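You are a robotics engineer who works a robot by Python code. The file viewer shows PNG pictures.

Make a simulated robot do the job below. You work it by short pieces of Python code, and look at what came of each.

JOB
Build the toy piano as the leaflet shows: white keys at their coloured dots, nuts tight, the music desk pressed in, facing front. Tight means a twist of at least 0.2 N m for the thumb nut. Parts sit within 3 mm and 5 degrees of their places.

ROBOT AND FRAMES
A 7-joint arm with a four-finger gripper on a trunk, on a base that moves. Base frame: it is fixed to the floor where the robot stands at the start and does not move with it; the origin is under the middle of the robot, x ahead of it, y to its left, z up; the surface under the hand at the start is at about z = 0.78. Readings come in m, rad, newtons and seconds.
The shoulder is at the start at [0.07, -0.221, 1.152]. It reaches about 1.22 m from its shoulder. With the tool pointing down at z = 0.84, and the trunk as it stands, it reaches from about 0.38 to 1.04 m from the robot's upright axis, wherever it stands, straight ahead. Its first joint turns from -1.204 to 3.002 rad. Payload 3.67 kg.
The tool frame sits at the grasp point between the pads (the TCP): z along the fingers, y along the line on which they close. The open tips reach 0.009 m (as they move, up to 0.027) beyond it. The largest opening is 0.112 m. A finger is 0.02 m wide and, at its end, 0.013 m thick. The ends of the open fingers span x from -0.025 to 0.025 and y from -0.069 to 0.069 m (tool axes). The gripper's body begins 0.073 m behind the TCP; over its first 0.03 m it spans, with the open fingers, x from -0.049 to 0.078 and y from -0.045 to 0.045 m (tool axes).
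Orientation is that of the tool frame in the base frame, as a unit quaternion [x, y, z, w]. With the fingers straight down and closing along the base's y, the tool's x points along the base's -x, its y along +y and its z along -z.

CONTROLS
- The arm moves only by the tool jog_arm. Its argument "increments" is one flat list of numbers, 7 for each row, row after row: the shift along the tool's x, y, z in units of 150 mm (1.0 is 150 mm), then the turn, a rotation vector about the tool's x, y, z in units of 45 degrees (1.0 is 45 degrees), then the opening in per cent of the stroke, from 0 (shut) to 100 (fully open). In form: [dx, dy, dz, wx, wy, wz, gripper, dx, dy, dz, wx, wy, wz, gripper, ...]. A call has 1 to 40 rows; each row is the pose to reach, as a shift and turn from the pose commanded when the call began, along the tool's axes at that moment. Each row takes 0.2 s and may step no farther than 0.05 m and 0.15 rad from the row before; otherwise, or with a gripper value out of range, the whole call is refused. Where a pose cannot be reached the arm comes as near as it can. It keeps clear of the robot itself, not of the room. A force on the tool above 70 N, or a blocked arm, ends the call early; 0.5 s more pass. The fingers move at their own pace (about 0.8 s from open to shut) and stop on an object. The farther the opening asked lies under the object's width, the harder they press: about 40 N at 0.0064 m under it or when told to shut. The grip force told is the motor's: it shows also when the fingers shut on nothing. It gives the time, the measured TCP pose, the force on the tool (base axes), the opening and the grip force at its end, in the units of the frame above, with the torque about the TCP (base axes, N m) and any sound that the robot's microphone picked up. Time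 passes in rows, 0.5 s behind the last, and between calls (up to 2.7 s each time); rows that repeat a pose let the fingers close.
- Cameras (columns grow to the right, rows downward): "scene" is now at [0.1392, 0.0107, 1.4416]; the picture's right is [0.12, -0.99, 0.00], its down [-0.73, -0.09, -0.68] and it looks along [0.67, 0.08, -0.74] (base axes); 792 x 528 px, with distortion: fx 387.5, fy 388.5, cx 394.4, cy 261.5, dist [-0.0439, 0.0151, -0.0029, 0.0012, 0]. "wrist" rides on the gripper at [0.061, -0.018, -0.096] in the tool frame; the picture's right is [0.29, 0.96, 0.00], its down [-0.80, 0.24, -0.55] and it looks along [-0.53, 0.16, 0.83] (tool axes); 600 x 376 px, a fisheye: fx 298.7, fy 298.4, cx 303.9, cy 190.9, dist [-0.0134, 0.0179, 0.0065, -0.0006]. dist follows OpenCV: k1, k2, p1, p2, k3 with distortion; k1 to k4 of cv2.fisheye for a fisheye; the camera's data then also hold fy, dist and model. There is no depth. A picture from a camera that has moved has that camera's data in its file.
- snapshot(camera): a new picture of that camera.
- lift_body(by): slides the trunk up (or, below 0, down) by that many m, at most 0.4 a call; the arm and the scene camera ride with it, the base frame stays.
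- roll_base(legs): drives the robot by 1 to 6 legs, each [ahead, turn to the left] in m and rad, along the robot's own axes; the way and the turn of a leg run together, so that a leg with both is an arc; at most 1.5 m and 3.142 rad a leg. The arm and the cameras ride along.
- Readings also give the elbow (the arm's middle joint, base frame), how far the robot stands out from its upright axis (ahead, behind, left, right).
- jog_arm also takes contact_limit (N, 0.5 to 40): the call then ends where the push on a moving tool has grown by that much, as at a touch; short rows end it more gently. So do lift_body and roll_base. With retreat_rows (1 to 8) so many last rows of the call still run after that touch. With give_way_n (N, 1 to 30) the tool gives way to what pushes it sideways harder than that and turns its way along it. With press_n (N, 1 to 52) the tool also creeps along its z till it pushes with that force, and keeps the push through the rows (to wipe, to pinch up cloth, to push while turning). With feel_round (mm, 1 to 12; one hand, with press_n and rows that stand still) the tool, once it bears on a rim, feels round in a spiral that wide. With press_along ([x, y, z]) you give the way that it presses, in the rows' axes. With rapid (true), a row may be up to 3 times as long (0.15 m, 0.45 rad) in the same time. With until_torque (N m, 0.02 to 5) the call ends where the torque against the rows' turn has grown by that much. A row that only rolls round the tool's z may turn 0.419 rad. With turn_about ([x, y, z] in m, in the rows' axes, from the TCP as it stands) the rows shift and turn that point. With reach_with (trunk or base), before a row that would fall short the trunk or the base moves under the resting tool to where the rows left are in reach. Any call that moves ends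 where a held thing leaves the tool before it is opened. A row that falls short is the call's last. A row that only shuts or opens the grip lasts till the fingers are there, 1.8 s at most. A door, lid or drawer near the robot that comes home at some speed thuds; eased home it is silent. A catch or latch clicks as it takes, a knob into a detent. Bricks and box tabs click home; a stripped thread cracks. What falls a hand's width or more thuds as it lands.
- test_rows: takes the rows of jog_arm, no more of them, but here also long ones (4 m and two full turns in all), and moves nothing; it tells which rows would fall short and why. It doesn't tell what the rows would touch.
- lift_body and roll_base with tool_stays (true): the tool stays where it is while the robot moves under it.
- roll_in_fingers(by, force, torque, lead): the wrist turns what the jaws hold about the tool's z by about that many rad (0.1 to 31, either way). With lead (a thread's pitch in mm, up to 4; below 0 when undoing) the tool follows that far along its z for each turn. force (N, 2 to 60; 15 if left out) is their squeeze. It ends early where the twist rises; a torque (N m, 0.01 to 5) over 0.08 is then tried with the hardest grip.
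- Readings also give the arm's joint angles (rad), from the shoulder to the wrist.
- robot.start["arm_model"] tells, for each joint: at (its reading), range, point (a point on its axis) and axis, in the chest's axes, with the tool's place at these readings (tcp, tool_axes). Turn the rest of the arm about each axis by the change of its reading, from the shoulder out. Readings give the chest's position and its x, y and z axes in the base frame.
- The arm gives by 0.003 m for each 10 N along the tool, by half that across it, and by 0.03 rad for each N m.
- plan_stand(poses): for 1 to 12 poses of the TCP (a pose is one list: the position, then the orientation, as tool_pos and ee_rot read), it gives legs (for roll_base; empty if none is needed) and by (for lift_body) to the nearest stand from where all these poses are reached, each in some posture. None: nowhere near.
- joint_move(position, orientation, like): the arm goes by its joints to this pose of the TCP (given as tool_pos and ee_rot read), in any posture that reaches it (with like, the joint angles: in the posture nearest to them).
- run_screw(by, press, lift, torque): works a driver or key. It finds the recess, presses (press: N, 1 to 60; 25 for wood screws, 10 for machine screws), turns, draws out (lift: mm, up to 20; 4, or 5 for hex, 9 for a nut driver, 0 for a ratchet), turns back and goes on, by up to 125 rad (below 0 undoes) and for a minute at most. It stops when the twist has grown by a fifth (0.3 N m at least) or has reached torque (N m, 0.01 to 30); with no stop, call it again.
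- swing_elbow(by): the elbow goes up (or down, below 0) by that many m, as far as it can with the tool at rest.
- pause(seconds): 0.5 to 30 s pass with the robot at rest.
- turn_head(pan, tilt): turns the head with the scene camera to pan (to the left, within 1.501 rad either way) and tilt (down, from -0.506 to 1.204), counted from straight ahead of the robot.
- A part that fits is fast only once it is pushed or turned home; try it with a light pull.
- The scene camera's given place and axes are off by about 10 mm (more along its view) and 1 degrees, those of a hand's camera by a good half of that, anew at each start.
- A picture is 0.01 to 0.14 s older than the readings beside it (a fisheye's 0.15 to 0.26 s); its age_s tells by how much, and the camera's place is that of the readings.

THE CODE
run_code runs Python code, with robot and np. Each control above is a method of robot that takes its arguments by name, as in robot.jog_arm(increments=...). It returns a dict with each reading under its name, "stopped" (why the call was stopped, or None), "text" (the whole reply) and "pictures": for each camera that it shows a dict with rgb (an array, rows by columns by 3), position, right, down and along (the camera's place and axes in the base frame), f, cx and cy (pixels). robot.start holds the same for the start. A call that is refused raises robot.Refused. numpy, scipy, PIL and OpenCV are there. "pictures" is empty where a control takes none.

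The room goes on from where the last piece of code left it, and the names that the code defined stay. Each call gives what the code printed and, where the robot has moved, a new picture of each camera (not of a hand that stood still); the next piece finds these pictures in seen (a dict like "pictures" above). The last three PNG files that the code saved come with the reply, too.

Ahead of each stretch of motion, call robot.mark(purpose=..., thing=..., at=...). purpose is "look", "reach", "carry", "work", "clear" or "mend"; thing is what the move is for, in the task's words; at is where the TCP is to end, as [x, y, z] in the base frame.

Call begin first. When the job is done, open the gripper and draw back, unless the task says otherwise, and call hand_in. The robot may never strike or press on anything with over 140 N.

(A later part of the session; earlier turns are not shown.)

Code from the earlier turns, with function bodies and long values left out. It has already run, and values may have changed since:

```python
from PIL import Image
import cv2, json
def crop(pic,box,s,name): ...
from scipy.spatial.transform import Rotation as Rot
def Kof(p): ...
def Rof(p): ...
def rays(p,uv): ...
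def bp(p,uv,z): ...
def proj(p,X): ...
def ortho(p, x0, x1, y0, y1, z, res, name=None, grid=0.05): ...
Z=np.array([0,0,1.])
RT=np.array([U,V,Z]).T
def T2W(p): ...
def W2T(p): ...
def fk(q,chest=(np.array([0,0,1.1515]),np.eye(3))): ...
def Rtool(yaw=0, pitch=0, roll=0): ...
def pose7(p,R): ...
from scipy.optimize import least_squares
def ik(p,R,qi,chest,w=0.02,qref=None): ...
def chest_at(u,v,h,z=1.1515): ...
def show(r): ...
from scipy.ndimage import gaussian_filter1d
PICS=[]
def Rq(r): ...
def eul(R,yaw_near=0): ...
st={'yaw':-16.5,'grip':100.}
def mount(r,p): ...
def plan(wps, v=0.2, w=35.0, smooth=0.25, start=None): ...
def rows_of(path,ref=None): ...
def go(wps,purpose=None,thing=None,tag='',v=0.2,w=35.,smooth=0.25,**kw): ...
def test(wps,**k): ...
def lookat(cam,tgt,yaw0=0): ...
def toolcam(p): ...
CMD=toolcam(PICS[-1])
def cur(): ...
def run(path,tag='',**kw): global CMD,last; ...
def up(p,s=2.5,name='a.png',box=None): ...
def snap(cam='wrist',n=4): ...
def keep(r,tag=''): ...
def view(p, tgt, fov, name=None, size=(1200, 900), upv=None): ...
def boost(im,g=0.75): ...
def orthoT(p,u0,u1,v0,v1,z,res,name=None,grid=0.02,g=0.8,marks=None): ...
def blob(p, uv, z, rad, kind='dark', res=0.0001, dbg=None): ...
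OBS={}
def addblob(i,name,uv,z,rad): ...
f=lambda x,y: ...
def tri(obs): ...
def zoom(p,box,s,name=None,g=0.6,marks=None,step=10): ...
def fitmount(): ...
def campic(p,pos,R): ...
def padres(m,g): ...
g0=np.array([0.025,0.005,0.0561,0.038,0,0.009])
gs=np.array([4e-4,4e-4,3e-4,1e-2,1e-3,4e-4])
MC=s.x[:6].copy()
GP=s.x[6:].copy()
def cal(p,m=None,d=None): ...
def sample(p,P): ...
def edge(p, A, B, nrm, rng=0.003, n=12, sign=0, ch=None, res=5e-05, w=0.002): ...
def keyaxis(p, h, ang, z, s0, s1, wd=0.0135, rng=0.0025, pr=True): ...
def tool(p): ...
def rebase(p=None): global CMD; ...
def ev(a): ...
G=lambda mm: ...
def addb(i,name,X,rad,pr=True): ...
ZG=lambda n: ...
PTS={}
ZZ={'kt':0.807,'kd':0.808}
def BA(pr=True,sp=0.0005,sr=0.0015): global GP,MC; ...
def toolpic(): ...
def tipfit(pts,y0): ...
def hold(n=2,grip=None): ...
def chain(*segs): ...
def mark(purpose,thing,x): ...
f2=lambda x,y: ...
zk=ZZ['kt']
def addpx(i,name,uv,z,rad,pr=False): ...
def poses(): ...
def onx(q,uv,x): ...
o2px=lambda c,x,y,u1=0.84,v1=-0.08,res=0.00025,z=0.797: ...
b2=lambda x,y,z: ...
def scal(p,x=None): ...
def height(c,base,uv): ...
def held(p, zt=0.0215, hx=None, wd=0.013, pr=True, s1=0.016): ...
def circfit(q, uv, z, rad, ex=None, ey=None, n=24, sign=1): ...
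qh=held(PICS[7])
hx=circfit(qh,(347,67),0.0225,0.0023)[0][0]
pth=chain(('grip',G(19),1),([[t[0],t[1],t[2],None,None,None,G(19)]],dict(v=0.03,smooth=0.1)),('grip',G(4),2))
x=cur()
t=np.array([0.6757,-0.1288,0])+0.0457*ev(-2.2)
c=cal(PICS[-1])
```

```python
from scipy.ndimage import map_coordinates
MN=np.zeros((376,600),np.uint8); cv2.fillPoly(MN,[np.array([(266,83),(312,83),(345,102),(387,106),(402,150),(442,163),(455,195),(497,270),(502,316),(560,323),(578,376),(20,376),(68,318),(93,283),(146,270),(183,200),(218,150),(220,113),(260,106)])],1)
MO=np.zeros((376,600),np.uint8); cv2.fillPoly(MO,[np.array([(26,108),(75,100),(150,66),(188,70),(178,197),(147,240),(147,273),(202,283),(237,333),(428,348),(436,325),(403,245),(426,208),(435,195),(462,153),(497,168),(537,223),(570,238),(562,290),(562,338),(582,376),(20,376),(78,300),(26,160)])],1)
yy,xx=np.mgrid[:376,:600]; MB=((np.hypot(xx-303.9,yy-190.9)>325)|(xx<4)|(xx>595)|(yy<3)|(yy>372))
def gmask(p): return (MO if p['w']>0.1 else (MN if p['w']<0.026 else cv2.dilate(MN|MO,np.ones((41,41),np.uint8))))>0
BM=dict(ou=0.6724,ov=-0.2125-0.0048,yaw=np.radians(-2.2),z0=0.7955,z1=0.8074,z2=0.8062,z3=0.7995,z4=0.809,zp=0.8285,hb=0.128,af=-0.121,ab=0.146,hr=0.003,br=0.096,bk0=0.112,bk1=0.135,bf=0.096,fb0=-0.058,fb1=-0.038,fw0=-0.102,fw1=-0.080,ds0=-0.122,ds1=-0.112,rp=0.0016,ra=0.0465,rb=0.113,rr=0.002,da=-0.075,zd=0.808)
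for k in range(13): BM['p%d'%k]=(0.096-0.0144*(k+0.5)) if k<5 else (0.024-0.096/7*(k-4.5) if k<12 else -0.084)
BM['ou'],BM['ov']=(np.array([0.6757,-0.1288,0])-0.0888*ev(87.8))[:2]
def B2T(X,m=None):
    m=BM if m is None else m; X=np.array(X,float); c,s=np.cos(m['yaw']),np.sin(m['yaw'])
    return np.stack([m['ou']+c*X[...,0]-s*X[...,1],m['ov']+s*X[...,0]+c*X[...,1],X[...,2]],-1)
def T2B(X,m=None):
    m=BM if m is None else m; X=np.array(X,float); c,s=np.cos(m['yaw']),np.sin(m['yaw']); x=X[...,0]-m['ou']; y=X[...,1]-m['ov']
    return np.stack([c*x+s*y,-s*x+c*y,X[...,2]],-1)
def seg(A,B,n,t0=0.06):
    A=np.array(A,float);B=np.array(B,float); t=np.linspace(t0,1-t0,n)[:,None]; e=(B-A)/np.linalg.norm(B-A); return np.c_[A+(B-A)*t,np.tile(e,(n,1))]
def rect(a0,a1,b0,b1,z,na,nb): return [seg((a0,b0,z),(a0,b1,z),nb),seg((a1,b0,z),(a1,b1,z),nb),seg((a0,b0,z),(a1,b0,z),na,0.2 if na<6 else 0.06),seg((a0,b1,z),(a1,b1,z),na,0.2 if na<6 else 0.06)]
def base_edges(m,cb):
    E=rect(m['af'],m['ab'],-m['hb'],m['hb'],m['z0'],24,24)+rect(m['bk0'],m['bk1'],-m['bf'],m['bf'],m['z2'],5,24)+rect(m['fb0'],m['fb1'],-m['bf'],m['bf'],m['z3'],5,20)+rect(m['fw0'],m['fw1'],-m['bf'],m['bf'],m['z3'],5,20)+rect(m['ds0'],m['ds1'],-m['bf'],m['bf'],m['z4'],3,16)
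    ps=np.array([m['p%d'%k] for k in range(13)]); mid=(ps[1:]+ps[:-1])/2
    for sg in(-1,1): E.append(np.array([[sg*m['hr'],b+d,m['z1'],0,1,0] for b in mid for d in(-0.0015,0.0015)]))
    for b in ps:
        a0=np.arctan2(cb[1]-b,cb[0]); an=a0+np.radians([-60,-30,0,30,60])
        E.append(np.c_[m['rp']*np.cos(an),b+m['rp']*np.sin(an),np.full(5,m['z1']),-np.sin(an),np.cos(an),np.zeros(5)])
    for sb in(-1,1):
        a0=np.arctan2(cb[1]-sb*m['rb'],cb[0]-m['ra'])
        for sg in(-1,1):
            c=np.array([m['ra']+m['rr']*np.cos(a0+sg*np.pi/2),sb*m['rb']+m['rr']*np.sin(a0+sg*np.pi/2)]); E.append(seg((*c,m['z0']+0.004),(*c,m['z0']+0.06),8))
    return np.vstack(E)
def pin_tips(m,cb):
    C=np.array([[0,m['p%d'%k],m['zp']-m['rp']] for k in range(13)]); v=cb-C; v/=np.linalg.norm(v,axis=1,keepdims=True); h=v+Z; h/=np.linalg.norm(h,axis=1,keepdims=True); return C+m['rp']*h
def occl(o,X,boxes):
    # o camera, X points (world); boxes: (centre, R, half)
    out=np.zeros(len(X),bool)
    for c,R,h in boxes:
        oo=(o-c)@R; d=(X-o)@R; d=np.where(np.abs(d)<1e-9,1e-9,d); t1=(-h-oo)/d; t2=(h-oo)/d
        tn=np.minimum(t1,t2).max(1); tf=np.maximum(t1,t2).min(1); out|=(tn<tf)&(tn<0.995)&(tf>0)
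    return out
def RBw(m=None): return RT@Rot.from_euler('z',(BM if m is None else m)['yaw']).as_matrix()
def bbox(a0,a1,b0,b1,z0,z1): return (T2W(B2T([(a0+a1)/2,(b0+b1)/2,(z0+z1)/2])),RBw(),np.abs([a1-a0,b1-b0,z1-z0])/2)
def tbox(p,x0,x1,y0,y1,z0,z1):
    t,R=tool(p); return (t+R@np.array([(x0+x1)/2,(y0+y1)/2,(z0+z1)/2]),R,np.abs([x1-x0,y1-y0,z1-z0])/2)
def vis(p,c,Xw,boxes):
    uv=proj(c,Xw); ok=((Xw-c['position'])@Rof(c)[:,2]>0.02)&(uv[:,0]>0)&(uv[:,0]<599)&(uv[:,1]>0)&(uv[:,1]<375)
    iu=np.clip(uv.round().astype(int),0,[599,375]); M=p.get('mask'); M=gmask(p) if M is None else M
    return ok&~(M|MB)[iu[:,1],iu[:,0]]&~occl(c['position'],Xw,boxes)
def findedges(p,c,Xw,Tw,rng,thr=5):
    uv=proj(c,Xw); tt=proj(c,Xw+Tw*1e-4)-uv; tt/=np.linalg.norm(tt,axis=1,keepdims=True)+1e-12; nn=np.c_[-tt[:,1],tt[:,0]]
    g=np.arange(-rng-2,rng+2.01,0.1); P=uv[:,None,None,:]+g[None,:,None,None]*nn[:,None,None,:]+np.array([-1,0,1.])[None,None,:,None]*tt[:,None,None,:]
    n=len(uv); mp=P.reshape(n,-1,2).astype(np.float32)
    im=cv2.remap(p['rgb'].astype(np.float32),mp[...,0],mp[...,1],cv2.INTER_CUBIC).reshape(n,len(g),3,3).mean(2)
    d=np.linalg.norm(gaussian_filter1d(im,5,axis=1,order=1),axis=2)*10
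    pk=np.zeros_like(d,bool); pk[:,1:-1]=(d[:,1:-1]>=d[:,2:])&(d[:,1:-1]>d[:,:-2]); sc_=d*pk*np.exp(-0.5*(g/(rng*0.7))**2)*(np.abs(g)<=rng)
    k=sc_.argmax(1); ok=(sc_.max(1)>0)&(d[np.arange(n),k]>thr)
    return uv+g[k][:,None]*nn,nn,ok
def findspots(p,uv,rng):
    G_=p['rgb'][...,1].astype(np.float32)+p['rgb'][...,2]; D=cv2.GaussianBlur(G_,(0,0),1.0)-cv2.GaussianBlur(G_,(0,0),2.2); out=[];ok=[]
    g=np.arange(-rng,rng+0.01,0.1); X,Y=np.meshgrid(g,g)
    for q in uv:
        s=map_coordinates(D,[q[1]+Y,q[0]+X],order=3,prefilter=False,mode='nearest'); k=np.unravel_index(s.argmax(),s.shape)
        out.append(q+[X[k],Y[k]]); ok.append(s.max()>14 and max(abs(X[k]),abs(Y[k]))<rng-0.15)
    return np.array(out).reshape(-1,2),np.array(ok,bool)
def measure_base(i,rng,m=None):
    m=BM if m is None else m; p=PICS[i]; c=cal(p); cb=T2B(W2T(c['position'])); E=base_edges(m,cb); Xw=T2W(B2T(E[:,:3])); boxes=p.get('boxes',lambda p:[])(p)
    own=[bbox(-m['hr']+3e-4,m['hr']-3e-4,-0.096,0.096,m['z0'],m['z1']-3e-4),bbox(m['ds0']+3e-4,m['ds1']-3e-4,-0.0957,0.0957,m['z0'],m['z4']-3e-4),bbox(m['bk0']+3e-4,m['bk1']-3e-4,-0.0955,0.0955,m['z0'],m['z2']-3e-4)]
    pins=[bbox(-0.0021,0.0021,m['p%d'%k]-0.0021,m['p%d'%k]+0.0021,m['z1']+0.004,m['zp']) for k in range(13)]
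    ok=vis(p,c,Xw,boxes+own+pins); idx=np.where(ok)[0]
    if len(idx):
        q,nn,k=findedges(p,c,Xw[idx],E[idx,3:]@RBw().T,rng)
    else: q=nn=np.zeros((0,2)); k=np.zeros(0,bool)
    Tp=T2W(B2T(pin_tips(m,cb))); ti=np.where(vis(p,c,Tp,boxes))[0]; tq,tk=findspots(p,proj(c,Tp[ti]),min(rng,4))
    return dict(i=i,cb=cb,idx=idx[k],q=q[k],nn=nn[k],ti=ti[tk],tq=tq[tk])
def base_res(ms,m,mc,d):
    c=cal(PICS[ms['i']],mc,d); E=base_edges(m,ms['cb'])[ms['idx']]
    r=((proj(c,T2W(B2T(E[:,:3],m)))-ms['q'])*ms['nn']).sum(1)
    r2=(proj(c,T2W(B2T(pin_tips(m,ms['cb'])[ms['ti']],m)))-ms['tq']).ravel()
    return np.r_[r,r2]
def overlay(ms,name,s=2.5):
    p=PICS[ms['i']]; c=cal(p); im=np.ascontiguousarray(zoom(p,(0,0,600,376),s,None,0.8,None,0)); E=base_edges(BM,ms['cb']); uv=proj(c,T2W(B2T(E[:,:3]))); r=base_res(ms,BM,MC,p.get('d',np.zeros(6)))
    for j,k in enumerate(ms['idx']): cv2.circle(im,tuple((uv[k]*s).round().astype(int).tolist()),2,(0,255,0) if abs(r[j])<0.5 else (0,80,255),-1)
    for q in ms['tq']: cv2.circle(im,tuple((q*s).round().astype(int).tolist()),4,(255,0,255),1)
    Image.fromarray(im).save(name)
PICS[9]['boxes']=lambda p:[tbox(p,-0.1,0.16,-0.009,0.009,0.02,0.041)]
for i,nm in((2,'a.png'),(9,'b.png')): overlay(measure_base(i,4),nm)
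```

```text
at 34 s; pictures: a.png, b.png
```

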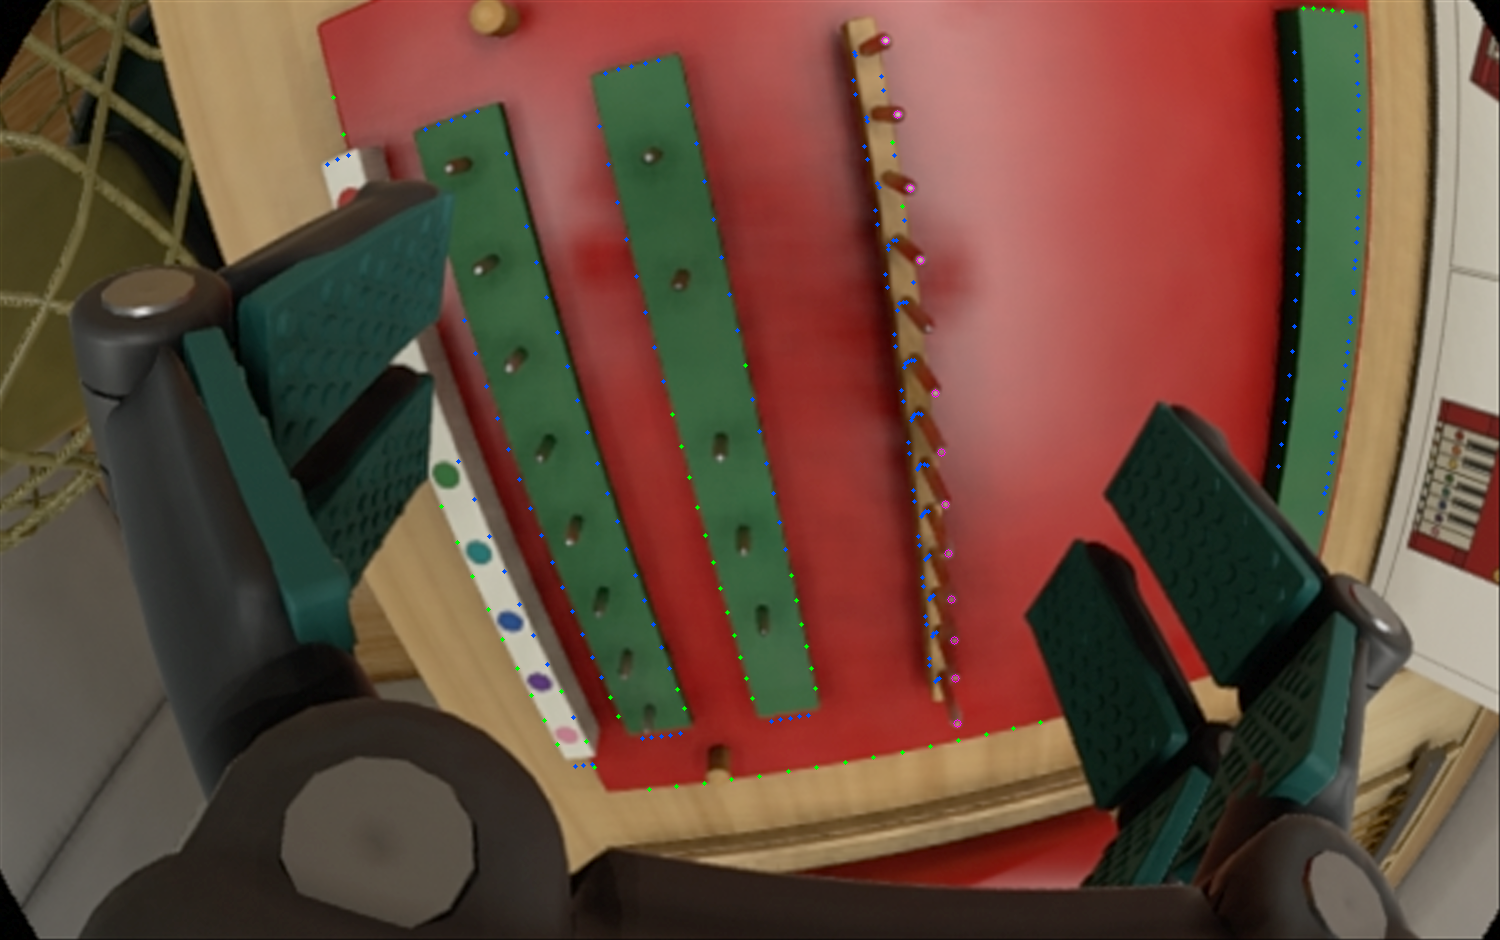

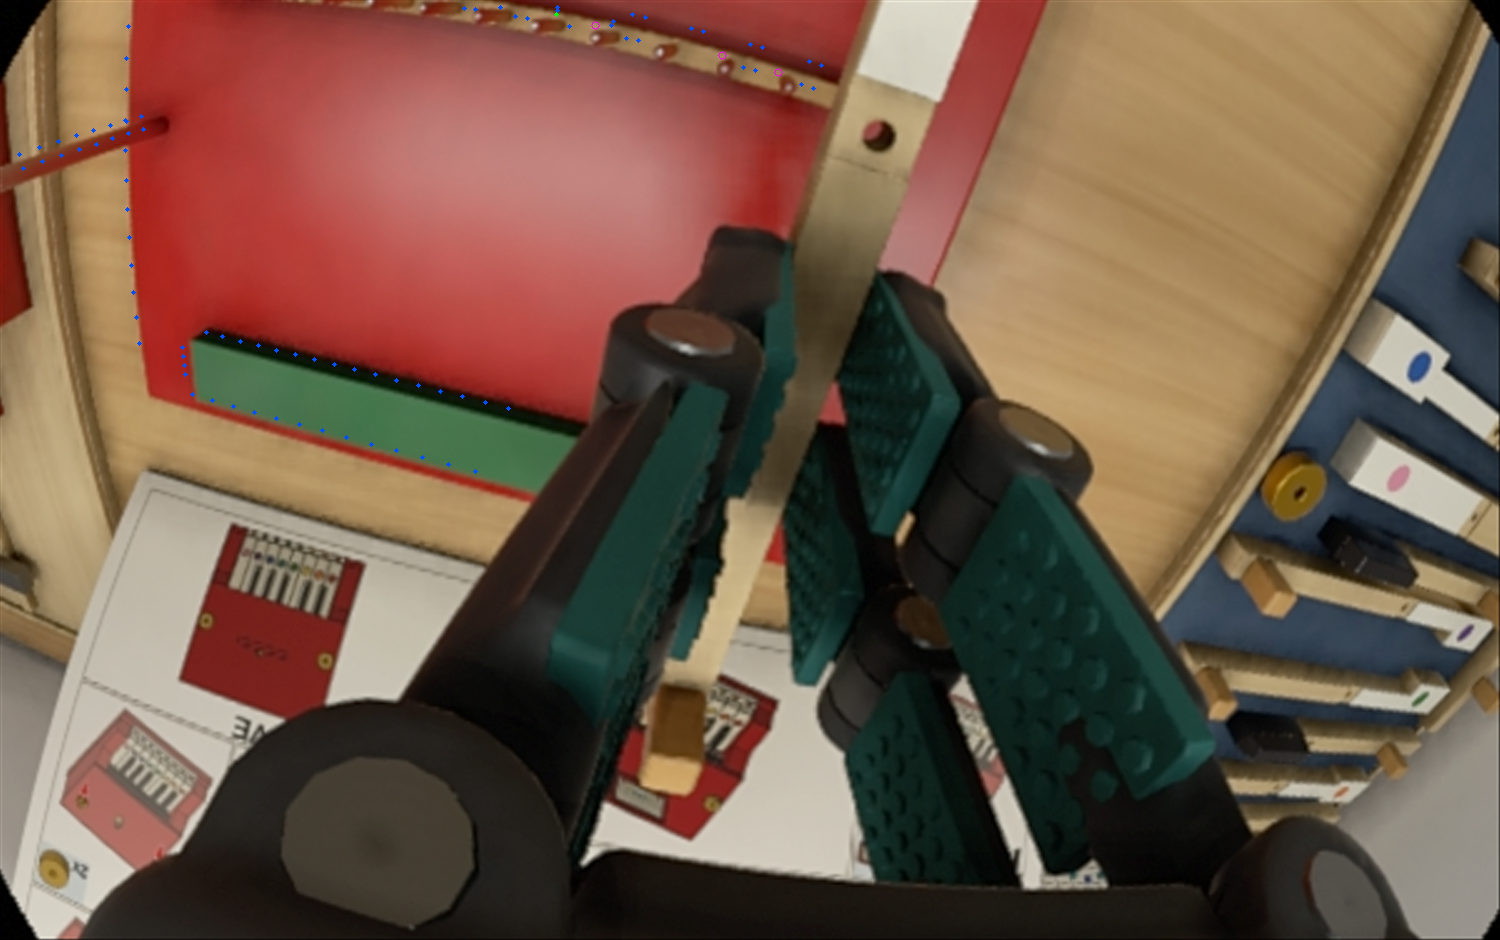

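```python
def fitview(i,rngs=(3,2,1.5),sp=0.003,sr=0.003,init=None,pr=True):
    p=PICS[i]; p.setdefault('d',np.zeros(6))
    if init is not None:
        Xw=T2W([a for a,b in init]); uv=np.array([b for a,b in init])
        p['d']=least_squares(lambda d:np.r_[(proj(cal(p,MC,d),Xw)-uv).ravel()/0.5,d[:3]/sp,d[3:]/sr],np.zeros(6),x_scale=1e-3).x
    for rg in rngs:
        ms=measure_base(i,rg)
        s=least_squares(lambda d:np.r_[base_res(ms,BM,MC,d)/0.3,d[:3]/sp,d[3:]/sr],p['d'],x_scale=1e-3,loss='soft_l1'); p['d']=s.x
    r=base_res(ms,BM,MC,p['d'])
    if pr: print('view',i,'n',len(ms['idx']),len(ms['ti']),'mad %.2f'%np.median(np.abs(r)),'d',(W2T(s.x[:3])*1e3).round(1),np.degrees(W2T(s.x[3:])).round(2))
    return ms
tipB=lambda k:B2T([0,BM['p%d'%k],BM['zp']])
ms9=fitview(9,init=[(tipB(k+1),uv) for k,uv in enumerate([(315.3,34.7),(289.6,27.3),(263.8,20.6),(237.9,15.0),(213.6,10.0)])]+[(B2T([0.112,-0.096,0.8062]),(76.5,136)),(B2T([0.135,-0.096,0.8062]),(78.3,158))])
ms2=fitview(2)
for n,uv in dict(d_blue=(567.6,147),d_pink=(559.3,191.3),d_green=(568.5,279.5)).items(): addpx(9,n,uv,ZZ['kd'],0.0064,1)
for n,uv in dict(h_yellow=(418.5,103),h_pink=(514,221),h_teal=(212,131.5)).items(): addpx(8,n,uv,zk,0.0023,1)
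BM0=dict(BM)
def BA2(bviews,rng=2.5,sp=0.0012,sr=0.002,pr=True,fix=()):
    global MC,GP
    MS=[measure_base(i,rng) for i in bviews]
    names=sorted({n for i,n in OBS}); vi=sorted({i for i,n in OBS}|set(bviews)); zn=sorted(ZZ); bk=[k for k in BM if k not in('da','zd')+tuple(fix)]
    names=[n for n in names if sum((i,n) in OBS for i in vi)>=2]
    X0=[]
    for n in names:
        ob=[(cal(PICS[i]),OBS[(i,n)]) for i in vi if (i,n) in OBS]
        X0.append(T2W(PTS[n]) if n in PTS else (bp(ob[-1][0],[ob[-1][1]],ZZ[ZG(n)])[0] if ZG(n) else tri(ob)[0]))
    x0=np.r_[MC,GP,[ZZ[k] for k in zn],np.concatenate([PICS[i].get('d',np.zeros(6)) for i in vi]),np.ravel(X0),[BM[k] for k in bk]]
    o1=12+len(zn); o2=o1+6*len(vi); o3=o2+3*len(names)
    idx={i:[k for k,n in enumerate(names) if (i,n) in OBS] for i in vi}; uvs={i:np.array([OBS[(i,names[k])] for k in idx[i]]) for i in vi}
    zi=[(k,zn.index(ZG(n))) for k,n in enumerate(names) if ZG(n)]
    b0=np.array([BM0[k] for k in bk]); bs=np.array([0.02 if k in('ou','ov','yaw') else (0.0003 if k[0]=='p' else (0.0005 if k in('rp','rr') else 0.004)) for k in bk])
    def fun(x,parts=False):
        X=x[o2:o3].reshape(-1,3); D=x[o1:o2].reshape(-1,6); rs=[]; m=dict(BM); m.update(zip(bk,x[o3:]))
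        for j,i in enumerate(vi):
            rs.append((proj(cal(PICS[i],x[:6],D[j]),X[idx[i]])-uvs[i]).ravel() if idx[i] else np.zeros(0))
        rb=[base_res(ms,m,x[:6],D[vi.index(ms['i'])]) for ms in MS]
        if parts: return rs,rb
        return np.r_[np.concatenate(rs)/0.3,np.concatenate(rb)/0.4,padres(x[:6],x[6:12])/1.0,(x[6:12]-g0)/gs,x[:3]/0.008,x[3:6]/0.012,(D[:,:3]/sp).ravel(),(D[:,3:]/sr).ravel(),[(X[k,2]-x[12+j])/0.0001 for k,j in zi],(x[o3:]-b0)/bs]
    s=least_squares(fun,x0,x_scale=1e-3,loss='soft_l1',f_scale=1.5,max_nfev=12); x=s.x
    MC=x[:6].copy(); GP=x[6:12].copy(); BM.update(zip(bk,x[o3:]))
    for j,k in enumerate(zn): ZZ[k]=x[12+j]
    for j,i in enumerate(vi): PICS[i]['d']=x[o1+6*j:o1+6*j+6].copy()
    for k,n in enumerate(names): PTS[n]=W2T(x[o2+3*k:o2+3*k+3])
    if pr:
        print('mount',(MC[:3]*1e3).round(2),np.degrees(MC[3:]).round(2),'pad',(GP*1e3).round(1),{k:round(float(v),4) for k,v in ZZ.items()})
        rs,rb=fun(x,True)
        for i,r in zip(vi,rs): print(' view',i,PICS[i]['tag'],'n',len(r)//2,'rms %.2f'%np.sqrt(np.mean(r**2)) if len(r) else '', (W2T(PICS[i]['d'][:3])*1e3).round(1),np.degrees(W2T(PICS[i]['d'][3:])).round(2))
        print([(len(r),round(float(np.median(np.abs(r))),2)) for r in rb]); print({k:round(float(v)*1e3,1) for k,v in BM.items()})
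    return MS
import time; t0=time.time()
BM['ab']=BM0['ab']=0.141
MS=BA2([2,9],3,pr=False); MS=BA2([2,9],2); print(time.time()-t0)
overlay(MS[0],'a.png'); overlay(MS[1],'b.png')
```

```text
view 9 n 89 4 mad 0.26 d [-3.4 -3.2 -2. ] [0.   0.15 0.21]
view 2 n 254 5 mad 0.23 d [-0.1 -1.7 -1. ] [0.06 0.6  0.16]
9 d_blue [567.61 146.72] d mm 12.6 [0.678  0.0998 0.8036]
9 d_pink [559.28 191.29] d mm 12.8 [0.7214 0.128  0.8036]
9 d_green [567.95 279.58] d mm 12.1 [0.8401 0.3029 0.8036]
8 h_yellow [417.68 103.74] d mm 4.9 [0.6343 0.2575 0.8029]
8 h_pink [513.02 221.12] d mm 4.5 [0.7246 0.2173 0.8029]
8 h_teal [211.74 131.24] d mm 4.9 [0.5575 0.2235 0.8029]
mount [-6.29 -2.4   6.78] [ 0.13 -0.37  0.23] pad [24.7  5.3 56.3 44.3  1.3  8.9] {'kt': 0.8016, 'kd': 0.803}
 view 0 after base n 11 rms 0.13 [-0.6  1.4  0.7] [0.02 0.02 0.53]
 view 2 baseA n 0  [-0.1  0.5 -0.1] [0.08 0.14 0.01]
 view 3 red hover n 11 rms 0.05 [ 0.4  1.1 -0.1] [-0.   -0.02 -0.03]
 view 4 red pre n 6 rms 0.05 [-0.  -0.6  0.3] [ 0.   -0.   -0.03]
 view 5 red hammer n 6 rms 0.11 [ 0.4  0.1 -0.1] [ 0.02 -0.03 -0.04]
 view 6 red pre2 n 4 rms 0.16 [ 0.9 -1.4  0.1] [0.01 0.01 0.  ]
 view 7 red grip n 3 rms 0.03 [ 0.6 -1.1 -0.5] [ 0.    0.02 -0.02]
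 view 8 red grip2 n 3 rms 0.02 [ 0.3  0.4 -0.2] [ 0. -0. -0.]
 view 9 red over n 3 rms 0.06 [-2.9 -0.1  0.5] [-0.   -0.08  0.05]
[(272, 0.12), (112, 0.18)]
{'ou': 673.1, 'ov': -216.0, 'yaw': -40.3, 'z0': 793.6, 'z1': 805.2, 'z2': 806.0, 'z3': 799.4, 'z4': 807.8, 'zp': 827.6, 'hb': 132.2, 'af': -124.2, 'ab': 141.5, 'hr': 2.8, 'br': 96.0, 'bk0': 113.8, 'bk1': 138.9, 'bf': 95.8, 'fb0': -59.1, 'fb1': -38.9, 'fw0': -103.0, 'fw1': -80.9, 'ds0': -124.5, 'ds1': -113.8, 'rp': 1.4, 'ra': 45.4, 'rb': 112.8, 'rr': 2.8, 'da': -75.0, 'zd': 808.0, 'p0': 88.7, 'p1': 74.3, 'p2': 60.0, 'p3': 45.6, 'p4': 31.2, 'p5': 17.2, 'p6': 3.4, 'p7': -10.3, 'p8': -24.0, 'p9': -37.8, 'p10': -51.4, 'p11': -65.2, 'p12': -84.0}
27.993667602539062
at 34 s; pictures: a.png, b.png
```

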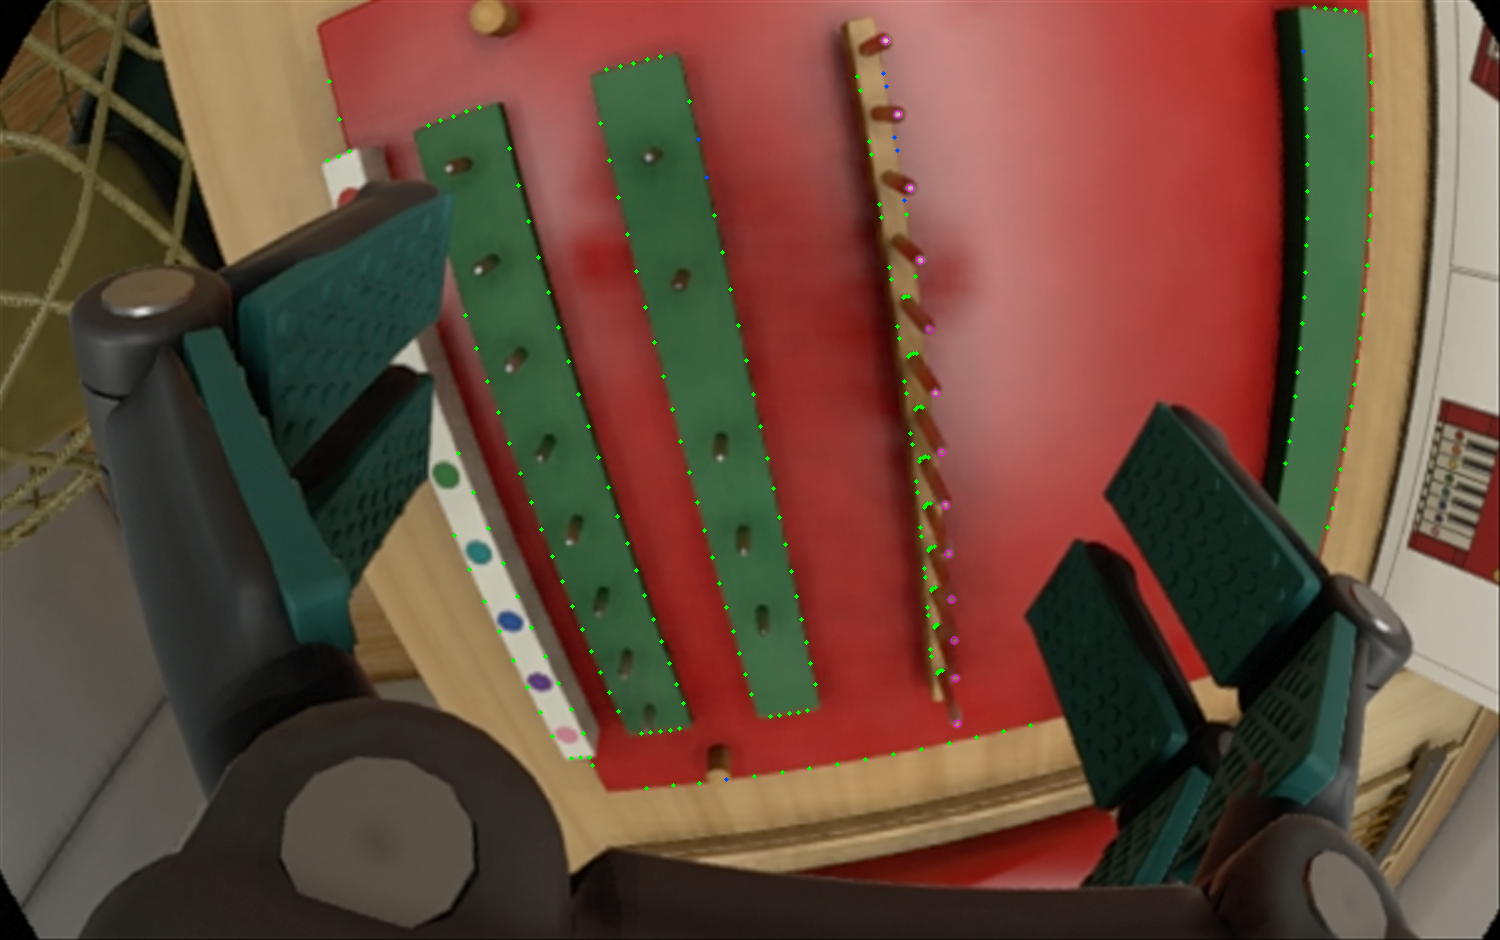

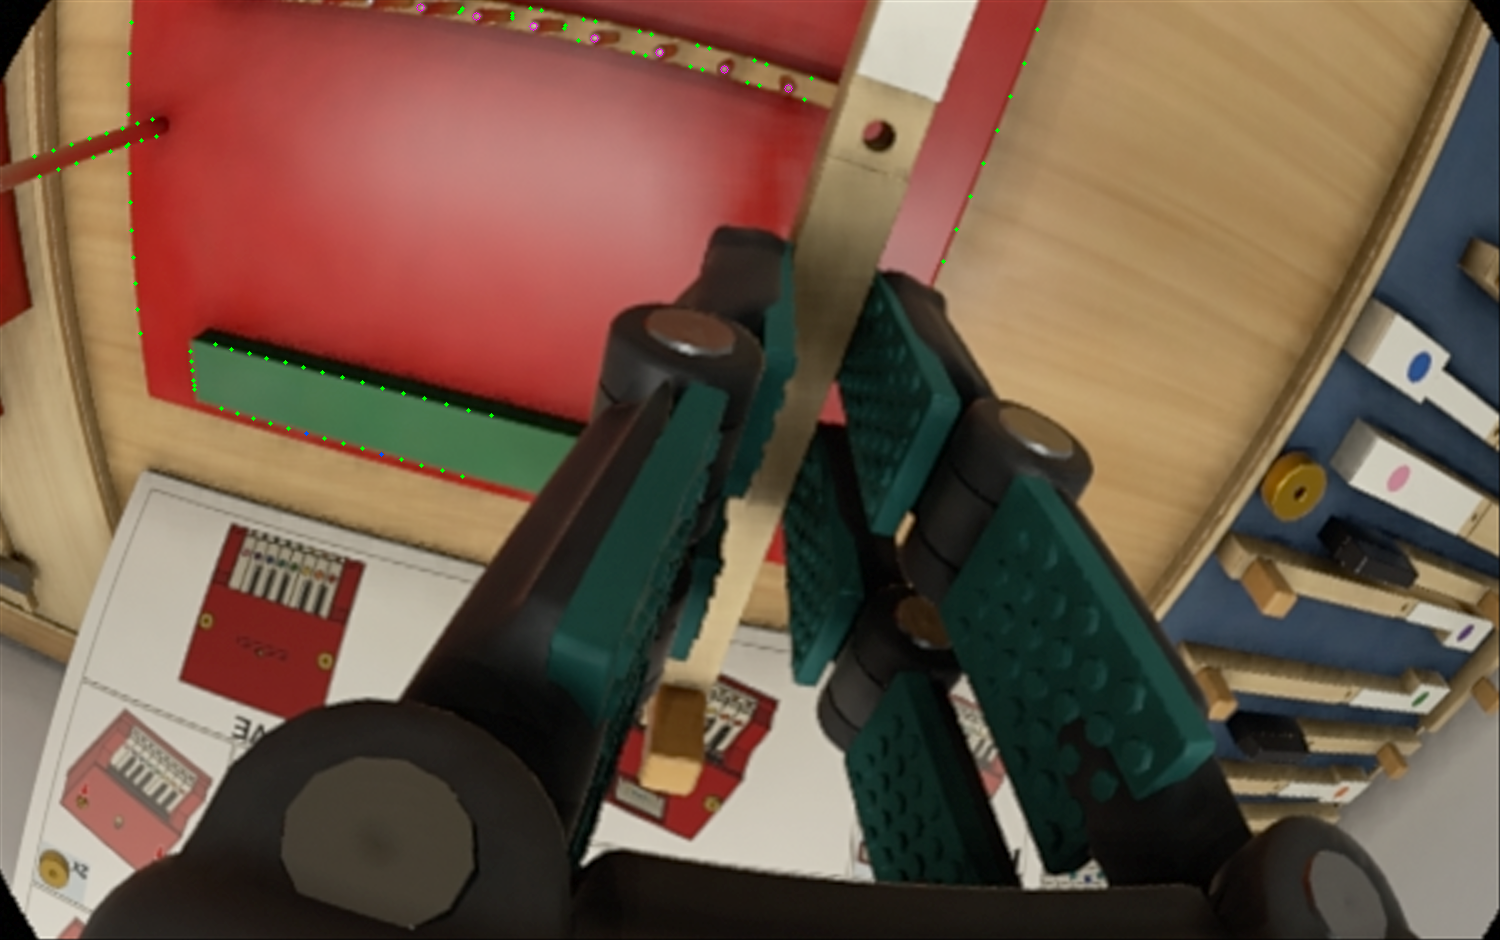

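```python
def edgeT(q,xs,y0,z,sg,rng=0.002,w=0.0015):
    g=np.arange(-rng-0.001,rng+0.001,0.00005); out=[]
    for x in xs:
        P=np.zeros((7,len(g),3)); P[...,0]=x+np.linspace(-w,w,7)[:,None]; P[...,1]=y0+sg*g; P[...,2]=z
        pr=sample(q,P).mean(0); d=np.linalg.norm(gaussian_filter1d(pr,5,axis=0,order=1),axis=1)*20; d[np.abs(g)>rng]=0; k=d.argmax(); out.append((x,y0+sg*g[k],d[k]))
    return np.array(out)
def keypose(p,zt,hx,wd=0.0129,pr=True,far=(-0.068,-0.034)):
    q=held(p); h,r,e=circfit(q,proj(q,[hx,0,zt+0.001])[0],zt+0.001,0.0024)
    near=np.linspace(0.028,0.058,11); near=near[np.abs(near-h[0])>0.008]
    A=edgeT(q,near,wd/2,zt,1); B=edgeT(q,np.linspace(*far,9),wd/2,zt,1); C=edgeT(q,near,-wd/2,zt,-1)
    ya,yb,yc=[np.median(k[:,1]) for k in(A,B,C)]; ang=np.degrees((ya-yb)/(A[:,0].mean()-B[:,0].mean()))
    if pr: print('hole',(h*1e3).round(2),'r %.2f'%(r*1e3),'edges +%.2f %.2f far %.2f (sd %.2f)'%(ya*1e3,yc*1e3,yb*1e3,B[:,1].std()*1e3),'yaw in hand %.2f'%ang)
    return h,ang
def keystate(p,h,ang,zb,flip=False,pit=0):
    # where the hole's lower end and the key's heading are, in base coordinates
    t,R=tool(p); Hb=T2B(W2T(t+R@np.array([h[0],h[1],zb]))); ax=RBw().T@R@np.array([np.cos(np.radians(ang)),np.sin(np.radians(ang)),pit])*(1 if flip else -1)
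    return Hb,np.degrees(np.arctan2(ax[1],ax[0])),np.degrees(np.arcsin(ax[2]))
def keytarget(h,ang,zb,k,z,tilt=0,flip=False,da=0,db=0,dyaw=0):
    # tool pose with the hole's lower end over pin k at height z; tilt = front down (deg)
    yaw=np.degrees(BM['yaw'])+ang+dyaw+(-180 if flip else 0); pit=(-tilt if flip else tilt)
    R=Rtool(yaw,pit,0); t=T2W(B2T([da,BM['p%d'%k]+db,z]))-R@np.array([h[0],h[1],zb])
    return list(W2T(t))+[yaw,pit,0]
H,ANG=keypose(PICS[9],0.0213,0.0457); ZB=0.0393
print(keystate(PICS[9],H,ANG,ZB))
tg=keytarget(H,ANG,ZB,0,0.833); print(np.array(tg))
pp=dict(PICS[9]); 
rebase(); print(cur())
go([[tg[0],tg[1],0.89,tg[3],0,0,None],tg+[None]],'carry','red white key',tag='red above pin',v=0.04)
PICS[-1]['boxes']=PICS[9]['boxes']; i=len(PICS)-1
up(PICS[-1],2)
```

```text
hole [45.93  0.1  22.3 ] r 2.48 edges +6.70 -6.30 far 6.35 (sd 0.10) yaw in hand 0.22
(array([-0.0003,  0.0863,  0.8643]), np.float64(0.28395971778420276), np.float64(0.08213647994819422))
[ 0.7226 -0.1291  0.8723 -2.0872  0.      0.    ]
[ 0.7221 -0.1313  0.9037 -1.8033  0.0825 -0.0887  3.5651]
stopped: None | t 35.0 | T [ 0.7249 -0.129   0.8731] | F [-0.2, 0.3, -0.8] M [0.02, -0.02, -0.04] | w 0.0131 36.8
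  q [1.969, 1.059, 0.963, 2.143, 1.599, 1.251, -1.826] elbowT [ 0.557 -0.556  1.243] []
  # 10 cam-derived T [ 0.7256 -0.1276  0.8719] [-2.23 -0.1  -0.13] | minus cmd mm [ 3.   1.5 -0.4] read-cmd [2.3 0.1 0.8]
at 35 s; pictures: scene, wrist, a.png
```

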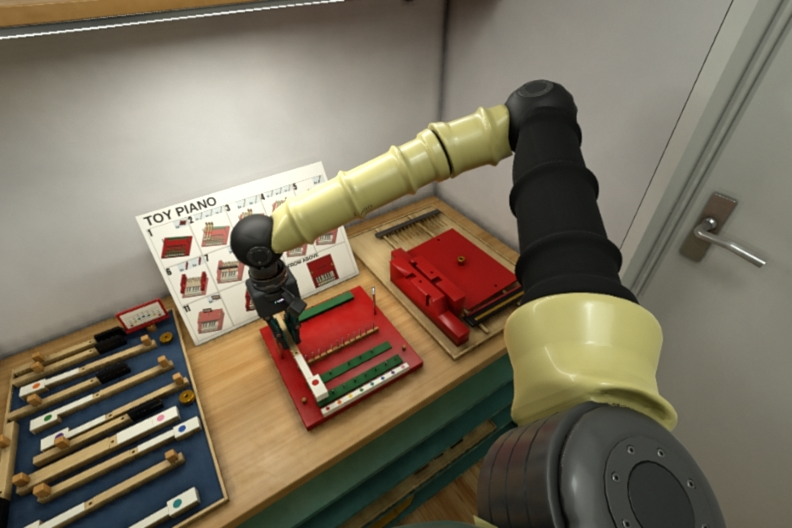

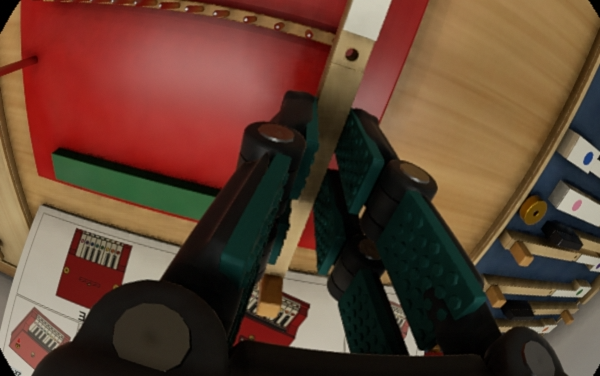

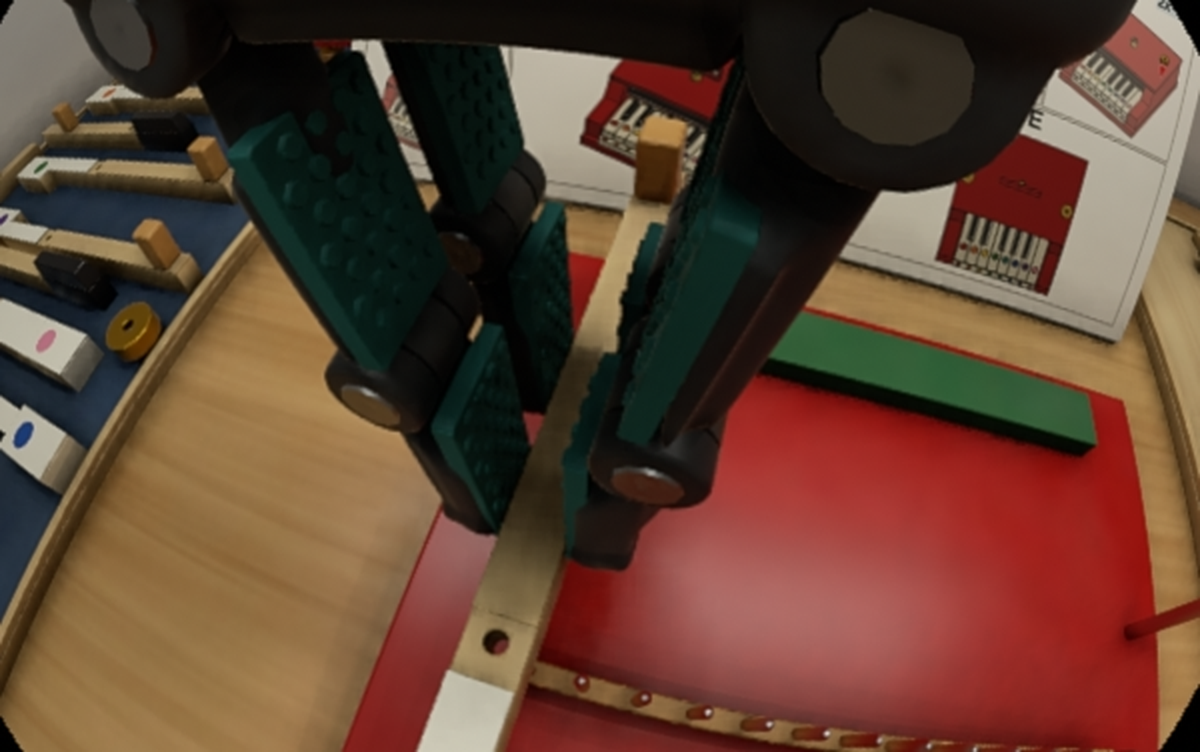

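```python
def locate(i=None,pr=True,guess='cmd'):
    i=len(PICS)-1 if i is None else i; p=PICS[i]
    t,R=toolcam(p); p['d']=np.zeros(6)
    if guess=='cmd' and p.get('cmd') is not None: p['d'][:3]=p['cmd'][0]-t
    d0=p['d'].copy(); best=None
    for off in [(0,0,0)]+[(a*0.002,b*0.002,0) for a in(-1,0,1) for b in(-1,0,1) if a or b]:
        p['d']=d0.copy(); p['d'][:3]+=T2W(off)
        try: ms=fitview(i,(4,2.5,1.5),pr=False)
        except Exception as e: continue
        r=base_res(ms,BM,MC,p['d']); sc_=(np.abs(r)<0.5).sum()
        if best is None or sc_>best[0]: best=(sc_,p['d'].copy(),ms,len(r),np.median(np.abs(r)))
        if sc_>0.85*len(r) and len(ms['ti'])>=3 and off==(0,0,0): break
    p['d']=best[1]; t,R=tool(p)
    if pr: print('located: inliers %d/%d tips %d mad %.2f'%(best[0],best[3],len(best[2]['ti']),best[4]),'true',W2T(t),eul(R,st['yaw']).round(2),'d',(W2T(p['d'][:3])*1e3).round(1),np.degrees(W2T(p['d'][3:])).round(2),'true-cmd',(W2T(t-CMD[0])*1e3).round(1))
    return best[2]
ms=locate(); H,ANG=keypose(PICS[10],0.0213,0.0457)
Hb,ya,pi_=keystate(PICS[10],H,ANG,ZB); print('hole off pin mm',(Hb[:2]-[0,BM['p0']])*1e3,'z',Hb[2],'yaw',ya,'pitch',pi_)
overlay(ms,'a.png',2)
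```

```text
located: inliers 83/101 tips 6 mad 0.22 true [ 0.7237 -0.1275  0.8732] [-2.38 -0.33 -0.13] d [-1.9  0.1  1.3] [ 0.01  0.23 -0.16] true-cmd [1.1 1.6 0.9]
hole [45.92  0.11 22.3 ] r 2.47 edges +6.70 -6.28 far 6.40 (sd 0.10) yaw in hand 0.19
hole off pin mm [0.7957 1.9977] z 0.8342023790479332 yaw -0.26163296240406264 pitch -0.3304004265154422
at 35 s; pictures: a.png
```

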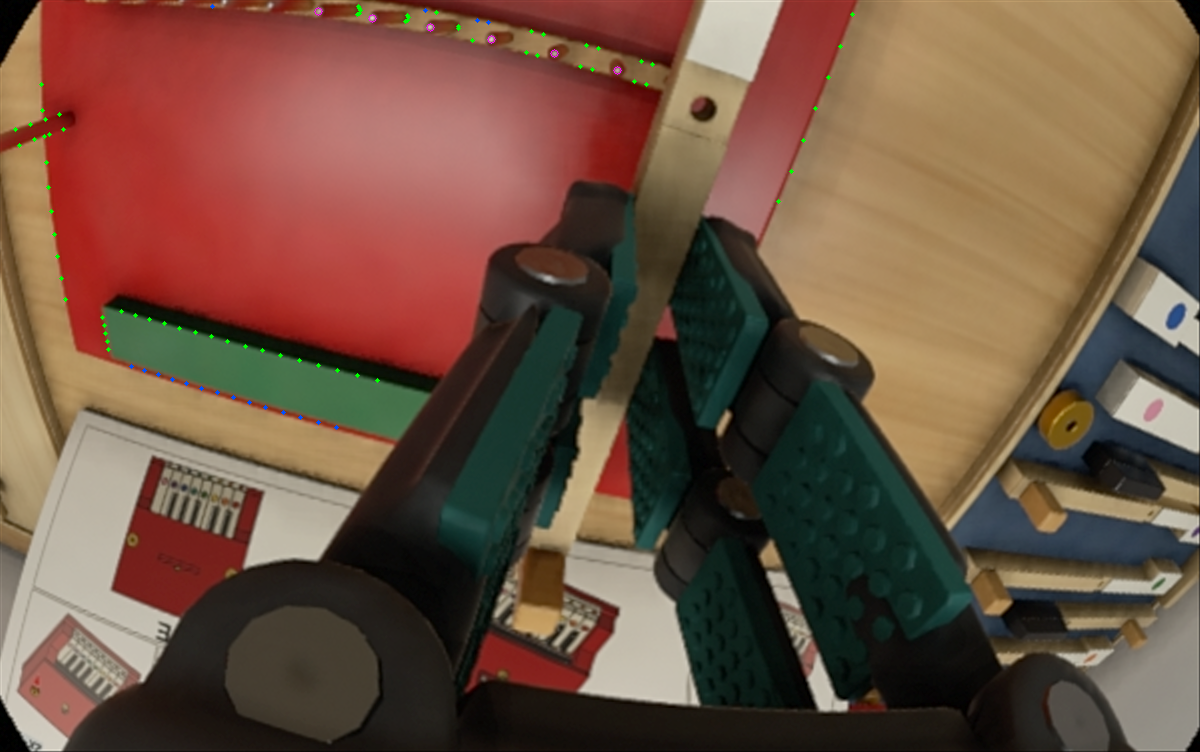

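```python
BM['ab']=BM0['ab']=0.1485
for n,uv in dict(d_blue=(588,158),d_pink=(577,204.5)).items(): addpx(10,n,uv,ZZ['kd'],0.0064,1)
MS=BA2([2,9,10],2.5,sp=0.0015,sr=0.0015,pr=False); MS=BA2([2,9,10],1.5,sp=0.0015,sr=0.0015)
H,ANG=keypose(PICS[10],0.0213,0.0457)
for i in(9,10):
    Hb,ya,pi_=keystate(PICS[i],H,ANG,ZB); print('hole off pin mm',(Hb[:2]-[0,BM['p0']])*1e3,'z',Hb[2],'yaw',ya,'pitch',pi_)
overlay(MS[2],'a.png',2)
```

```text
10 d_blue [587.86 158.11] d mm 12.8 [0.68   0.1062 0.803 ]
10 d_pink [576.53 205.02] d mm 13.1 [0.724  0.1346 0.803 ]
mount [-6.33 -2.44  6.66] [ 0.12 -0.32  0.21] pad [24.7  5.3 56.3 44.3  1.2  8.9] {'kt': 0.8013, 'kd': 0.8026}
 view 0 after base n 11 rms 0.14 [-0.4  1.7  1.2] [0.01 0.01 0.5 ]
 view 2 baseA n 0  [ 0.2  0.4 -0.1] [0.04 0.05 0.04]
 view 3 red hover n 11 rms 0.07 [ 0.6  1.2 -0.1] [-0.02 -0.01 -0.02]
 view 4 red pre n 6 rms 0.05 [ 0.2 -0.6  0.1] [ 0.    0.   -0.02]
 view 5 red hammer n 6 rms 0.11 [ 0.6  0.1 -0.3] [ 0.01 -0.02 -0.03]
 view 6 red pre2 n 4 rms 0.16 [ 1.1 -1.4 -0.1] [0.   0.01 0.01]
 view 7 red grip n 3 rms 0.04 [ 0.8 -1.  -0.7] [ 0.    0.01 -0.01]
 view 8 red grip2 n 3 rms 0.02 [ 0.4  0.5 -0.4] [ 0.  0. -0.]
 view 9 red over n 3 rms 0.11 [-2.6 -0.3  0.4] [-0.03 -0.22  0.07]
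 view 10 red above pin n 2 rms 0.15 [-1.6 -0.1  1.2] [ 0.01  0.11 -0.12]
[(281, 0.1), (115, 0.18), (100, 0.21)]
{'ou': 673.6, 'ov': -216.1, 'yaw': -39.4, 'z0': 793.7, 'z1': 805.4, 'z2': 805.8, 'z3': 799.2, 'z4': 807.6, 'zp': 827.8, 'hb': 132.1, 'af': -124.1, 'ab': 148.1, 'hr': 2.9, 'br': 96.0, 'bk0': 114.0, 'bk1': 139.7, 'bf': 95.8, 'fb0': -59.1, 'fb1': -38.9, 'fw0': -103.1, 'fw1': -80.9, 'ds0': -124.5, 'ds1': -113.9, 'rp': 1.5, 'ra': 44.9, 'rb': 111.8, 'rr': 2.9, 'da': -75.0, 'zd': 808.0, 'p0': 88.7, 'p1': 74.3, 'p2': 60.0, 'p3': 45.6, 'p4': 31.2, 'p5': 17.2, 'p6': 3.4, 'p7': -10.3, 'p8': -23.9, 'p9': -37.8, 'p10': -51.4, 'p11': -65.2, 'p12': -83.9}
hole [45.98  0.12 22.3 ] r 2.47 edges +6.70 -6.30 far 6.45 (sd 0.11) yaw in hand 0.16
hole off pin mm [-0.3255 -2.3154] z 0.8640489425180647 yaw 0.31209358670838583 pitch 0.2275075547860922
hole off pin mm [0.7824 1.9549] z 0.8339712358197864 yaw -0.24823850265786723 pitch -0.21628286115380738
at 35 s; pictures: a.png
```

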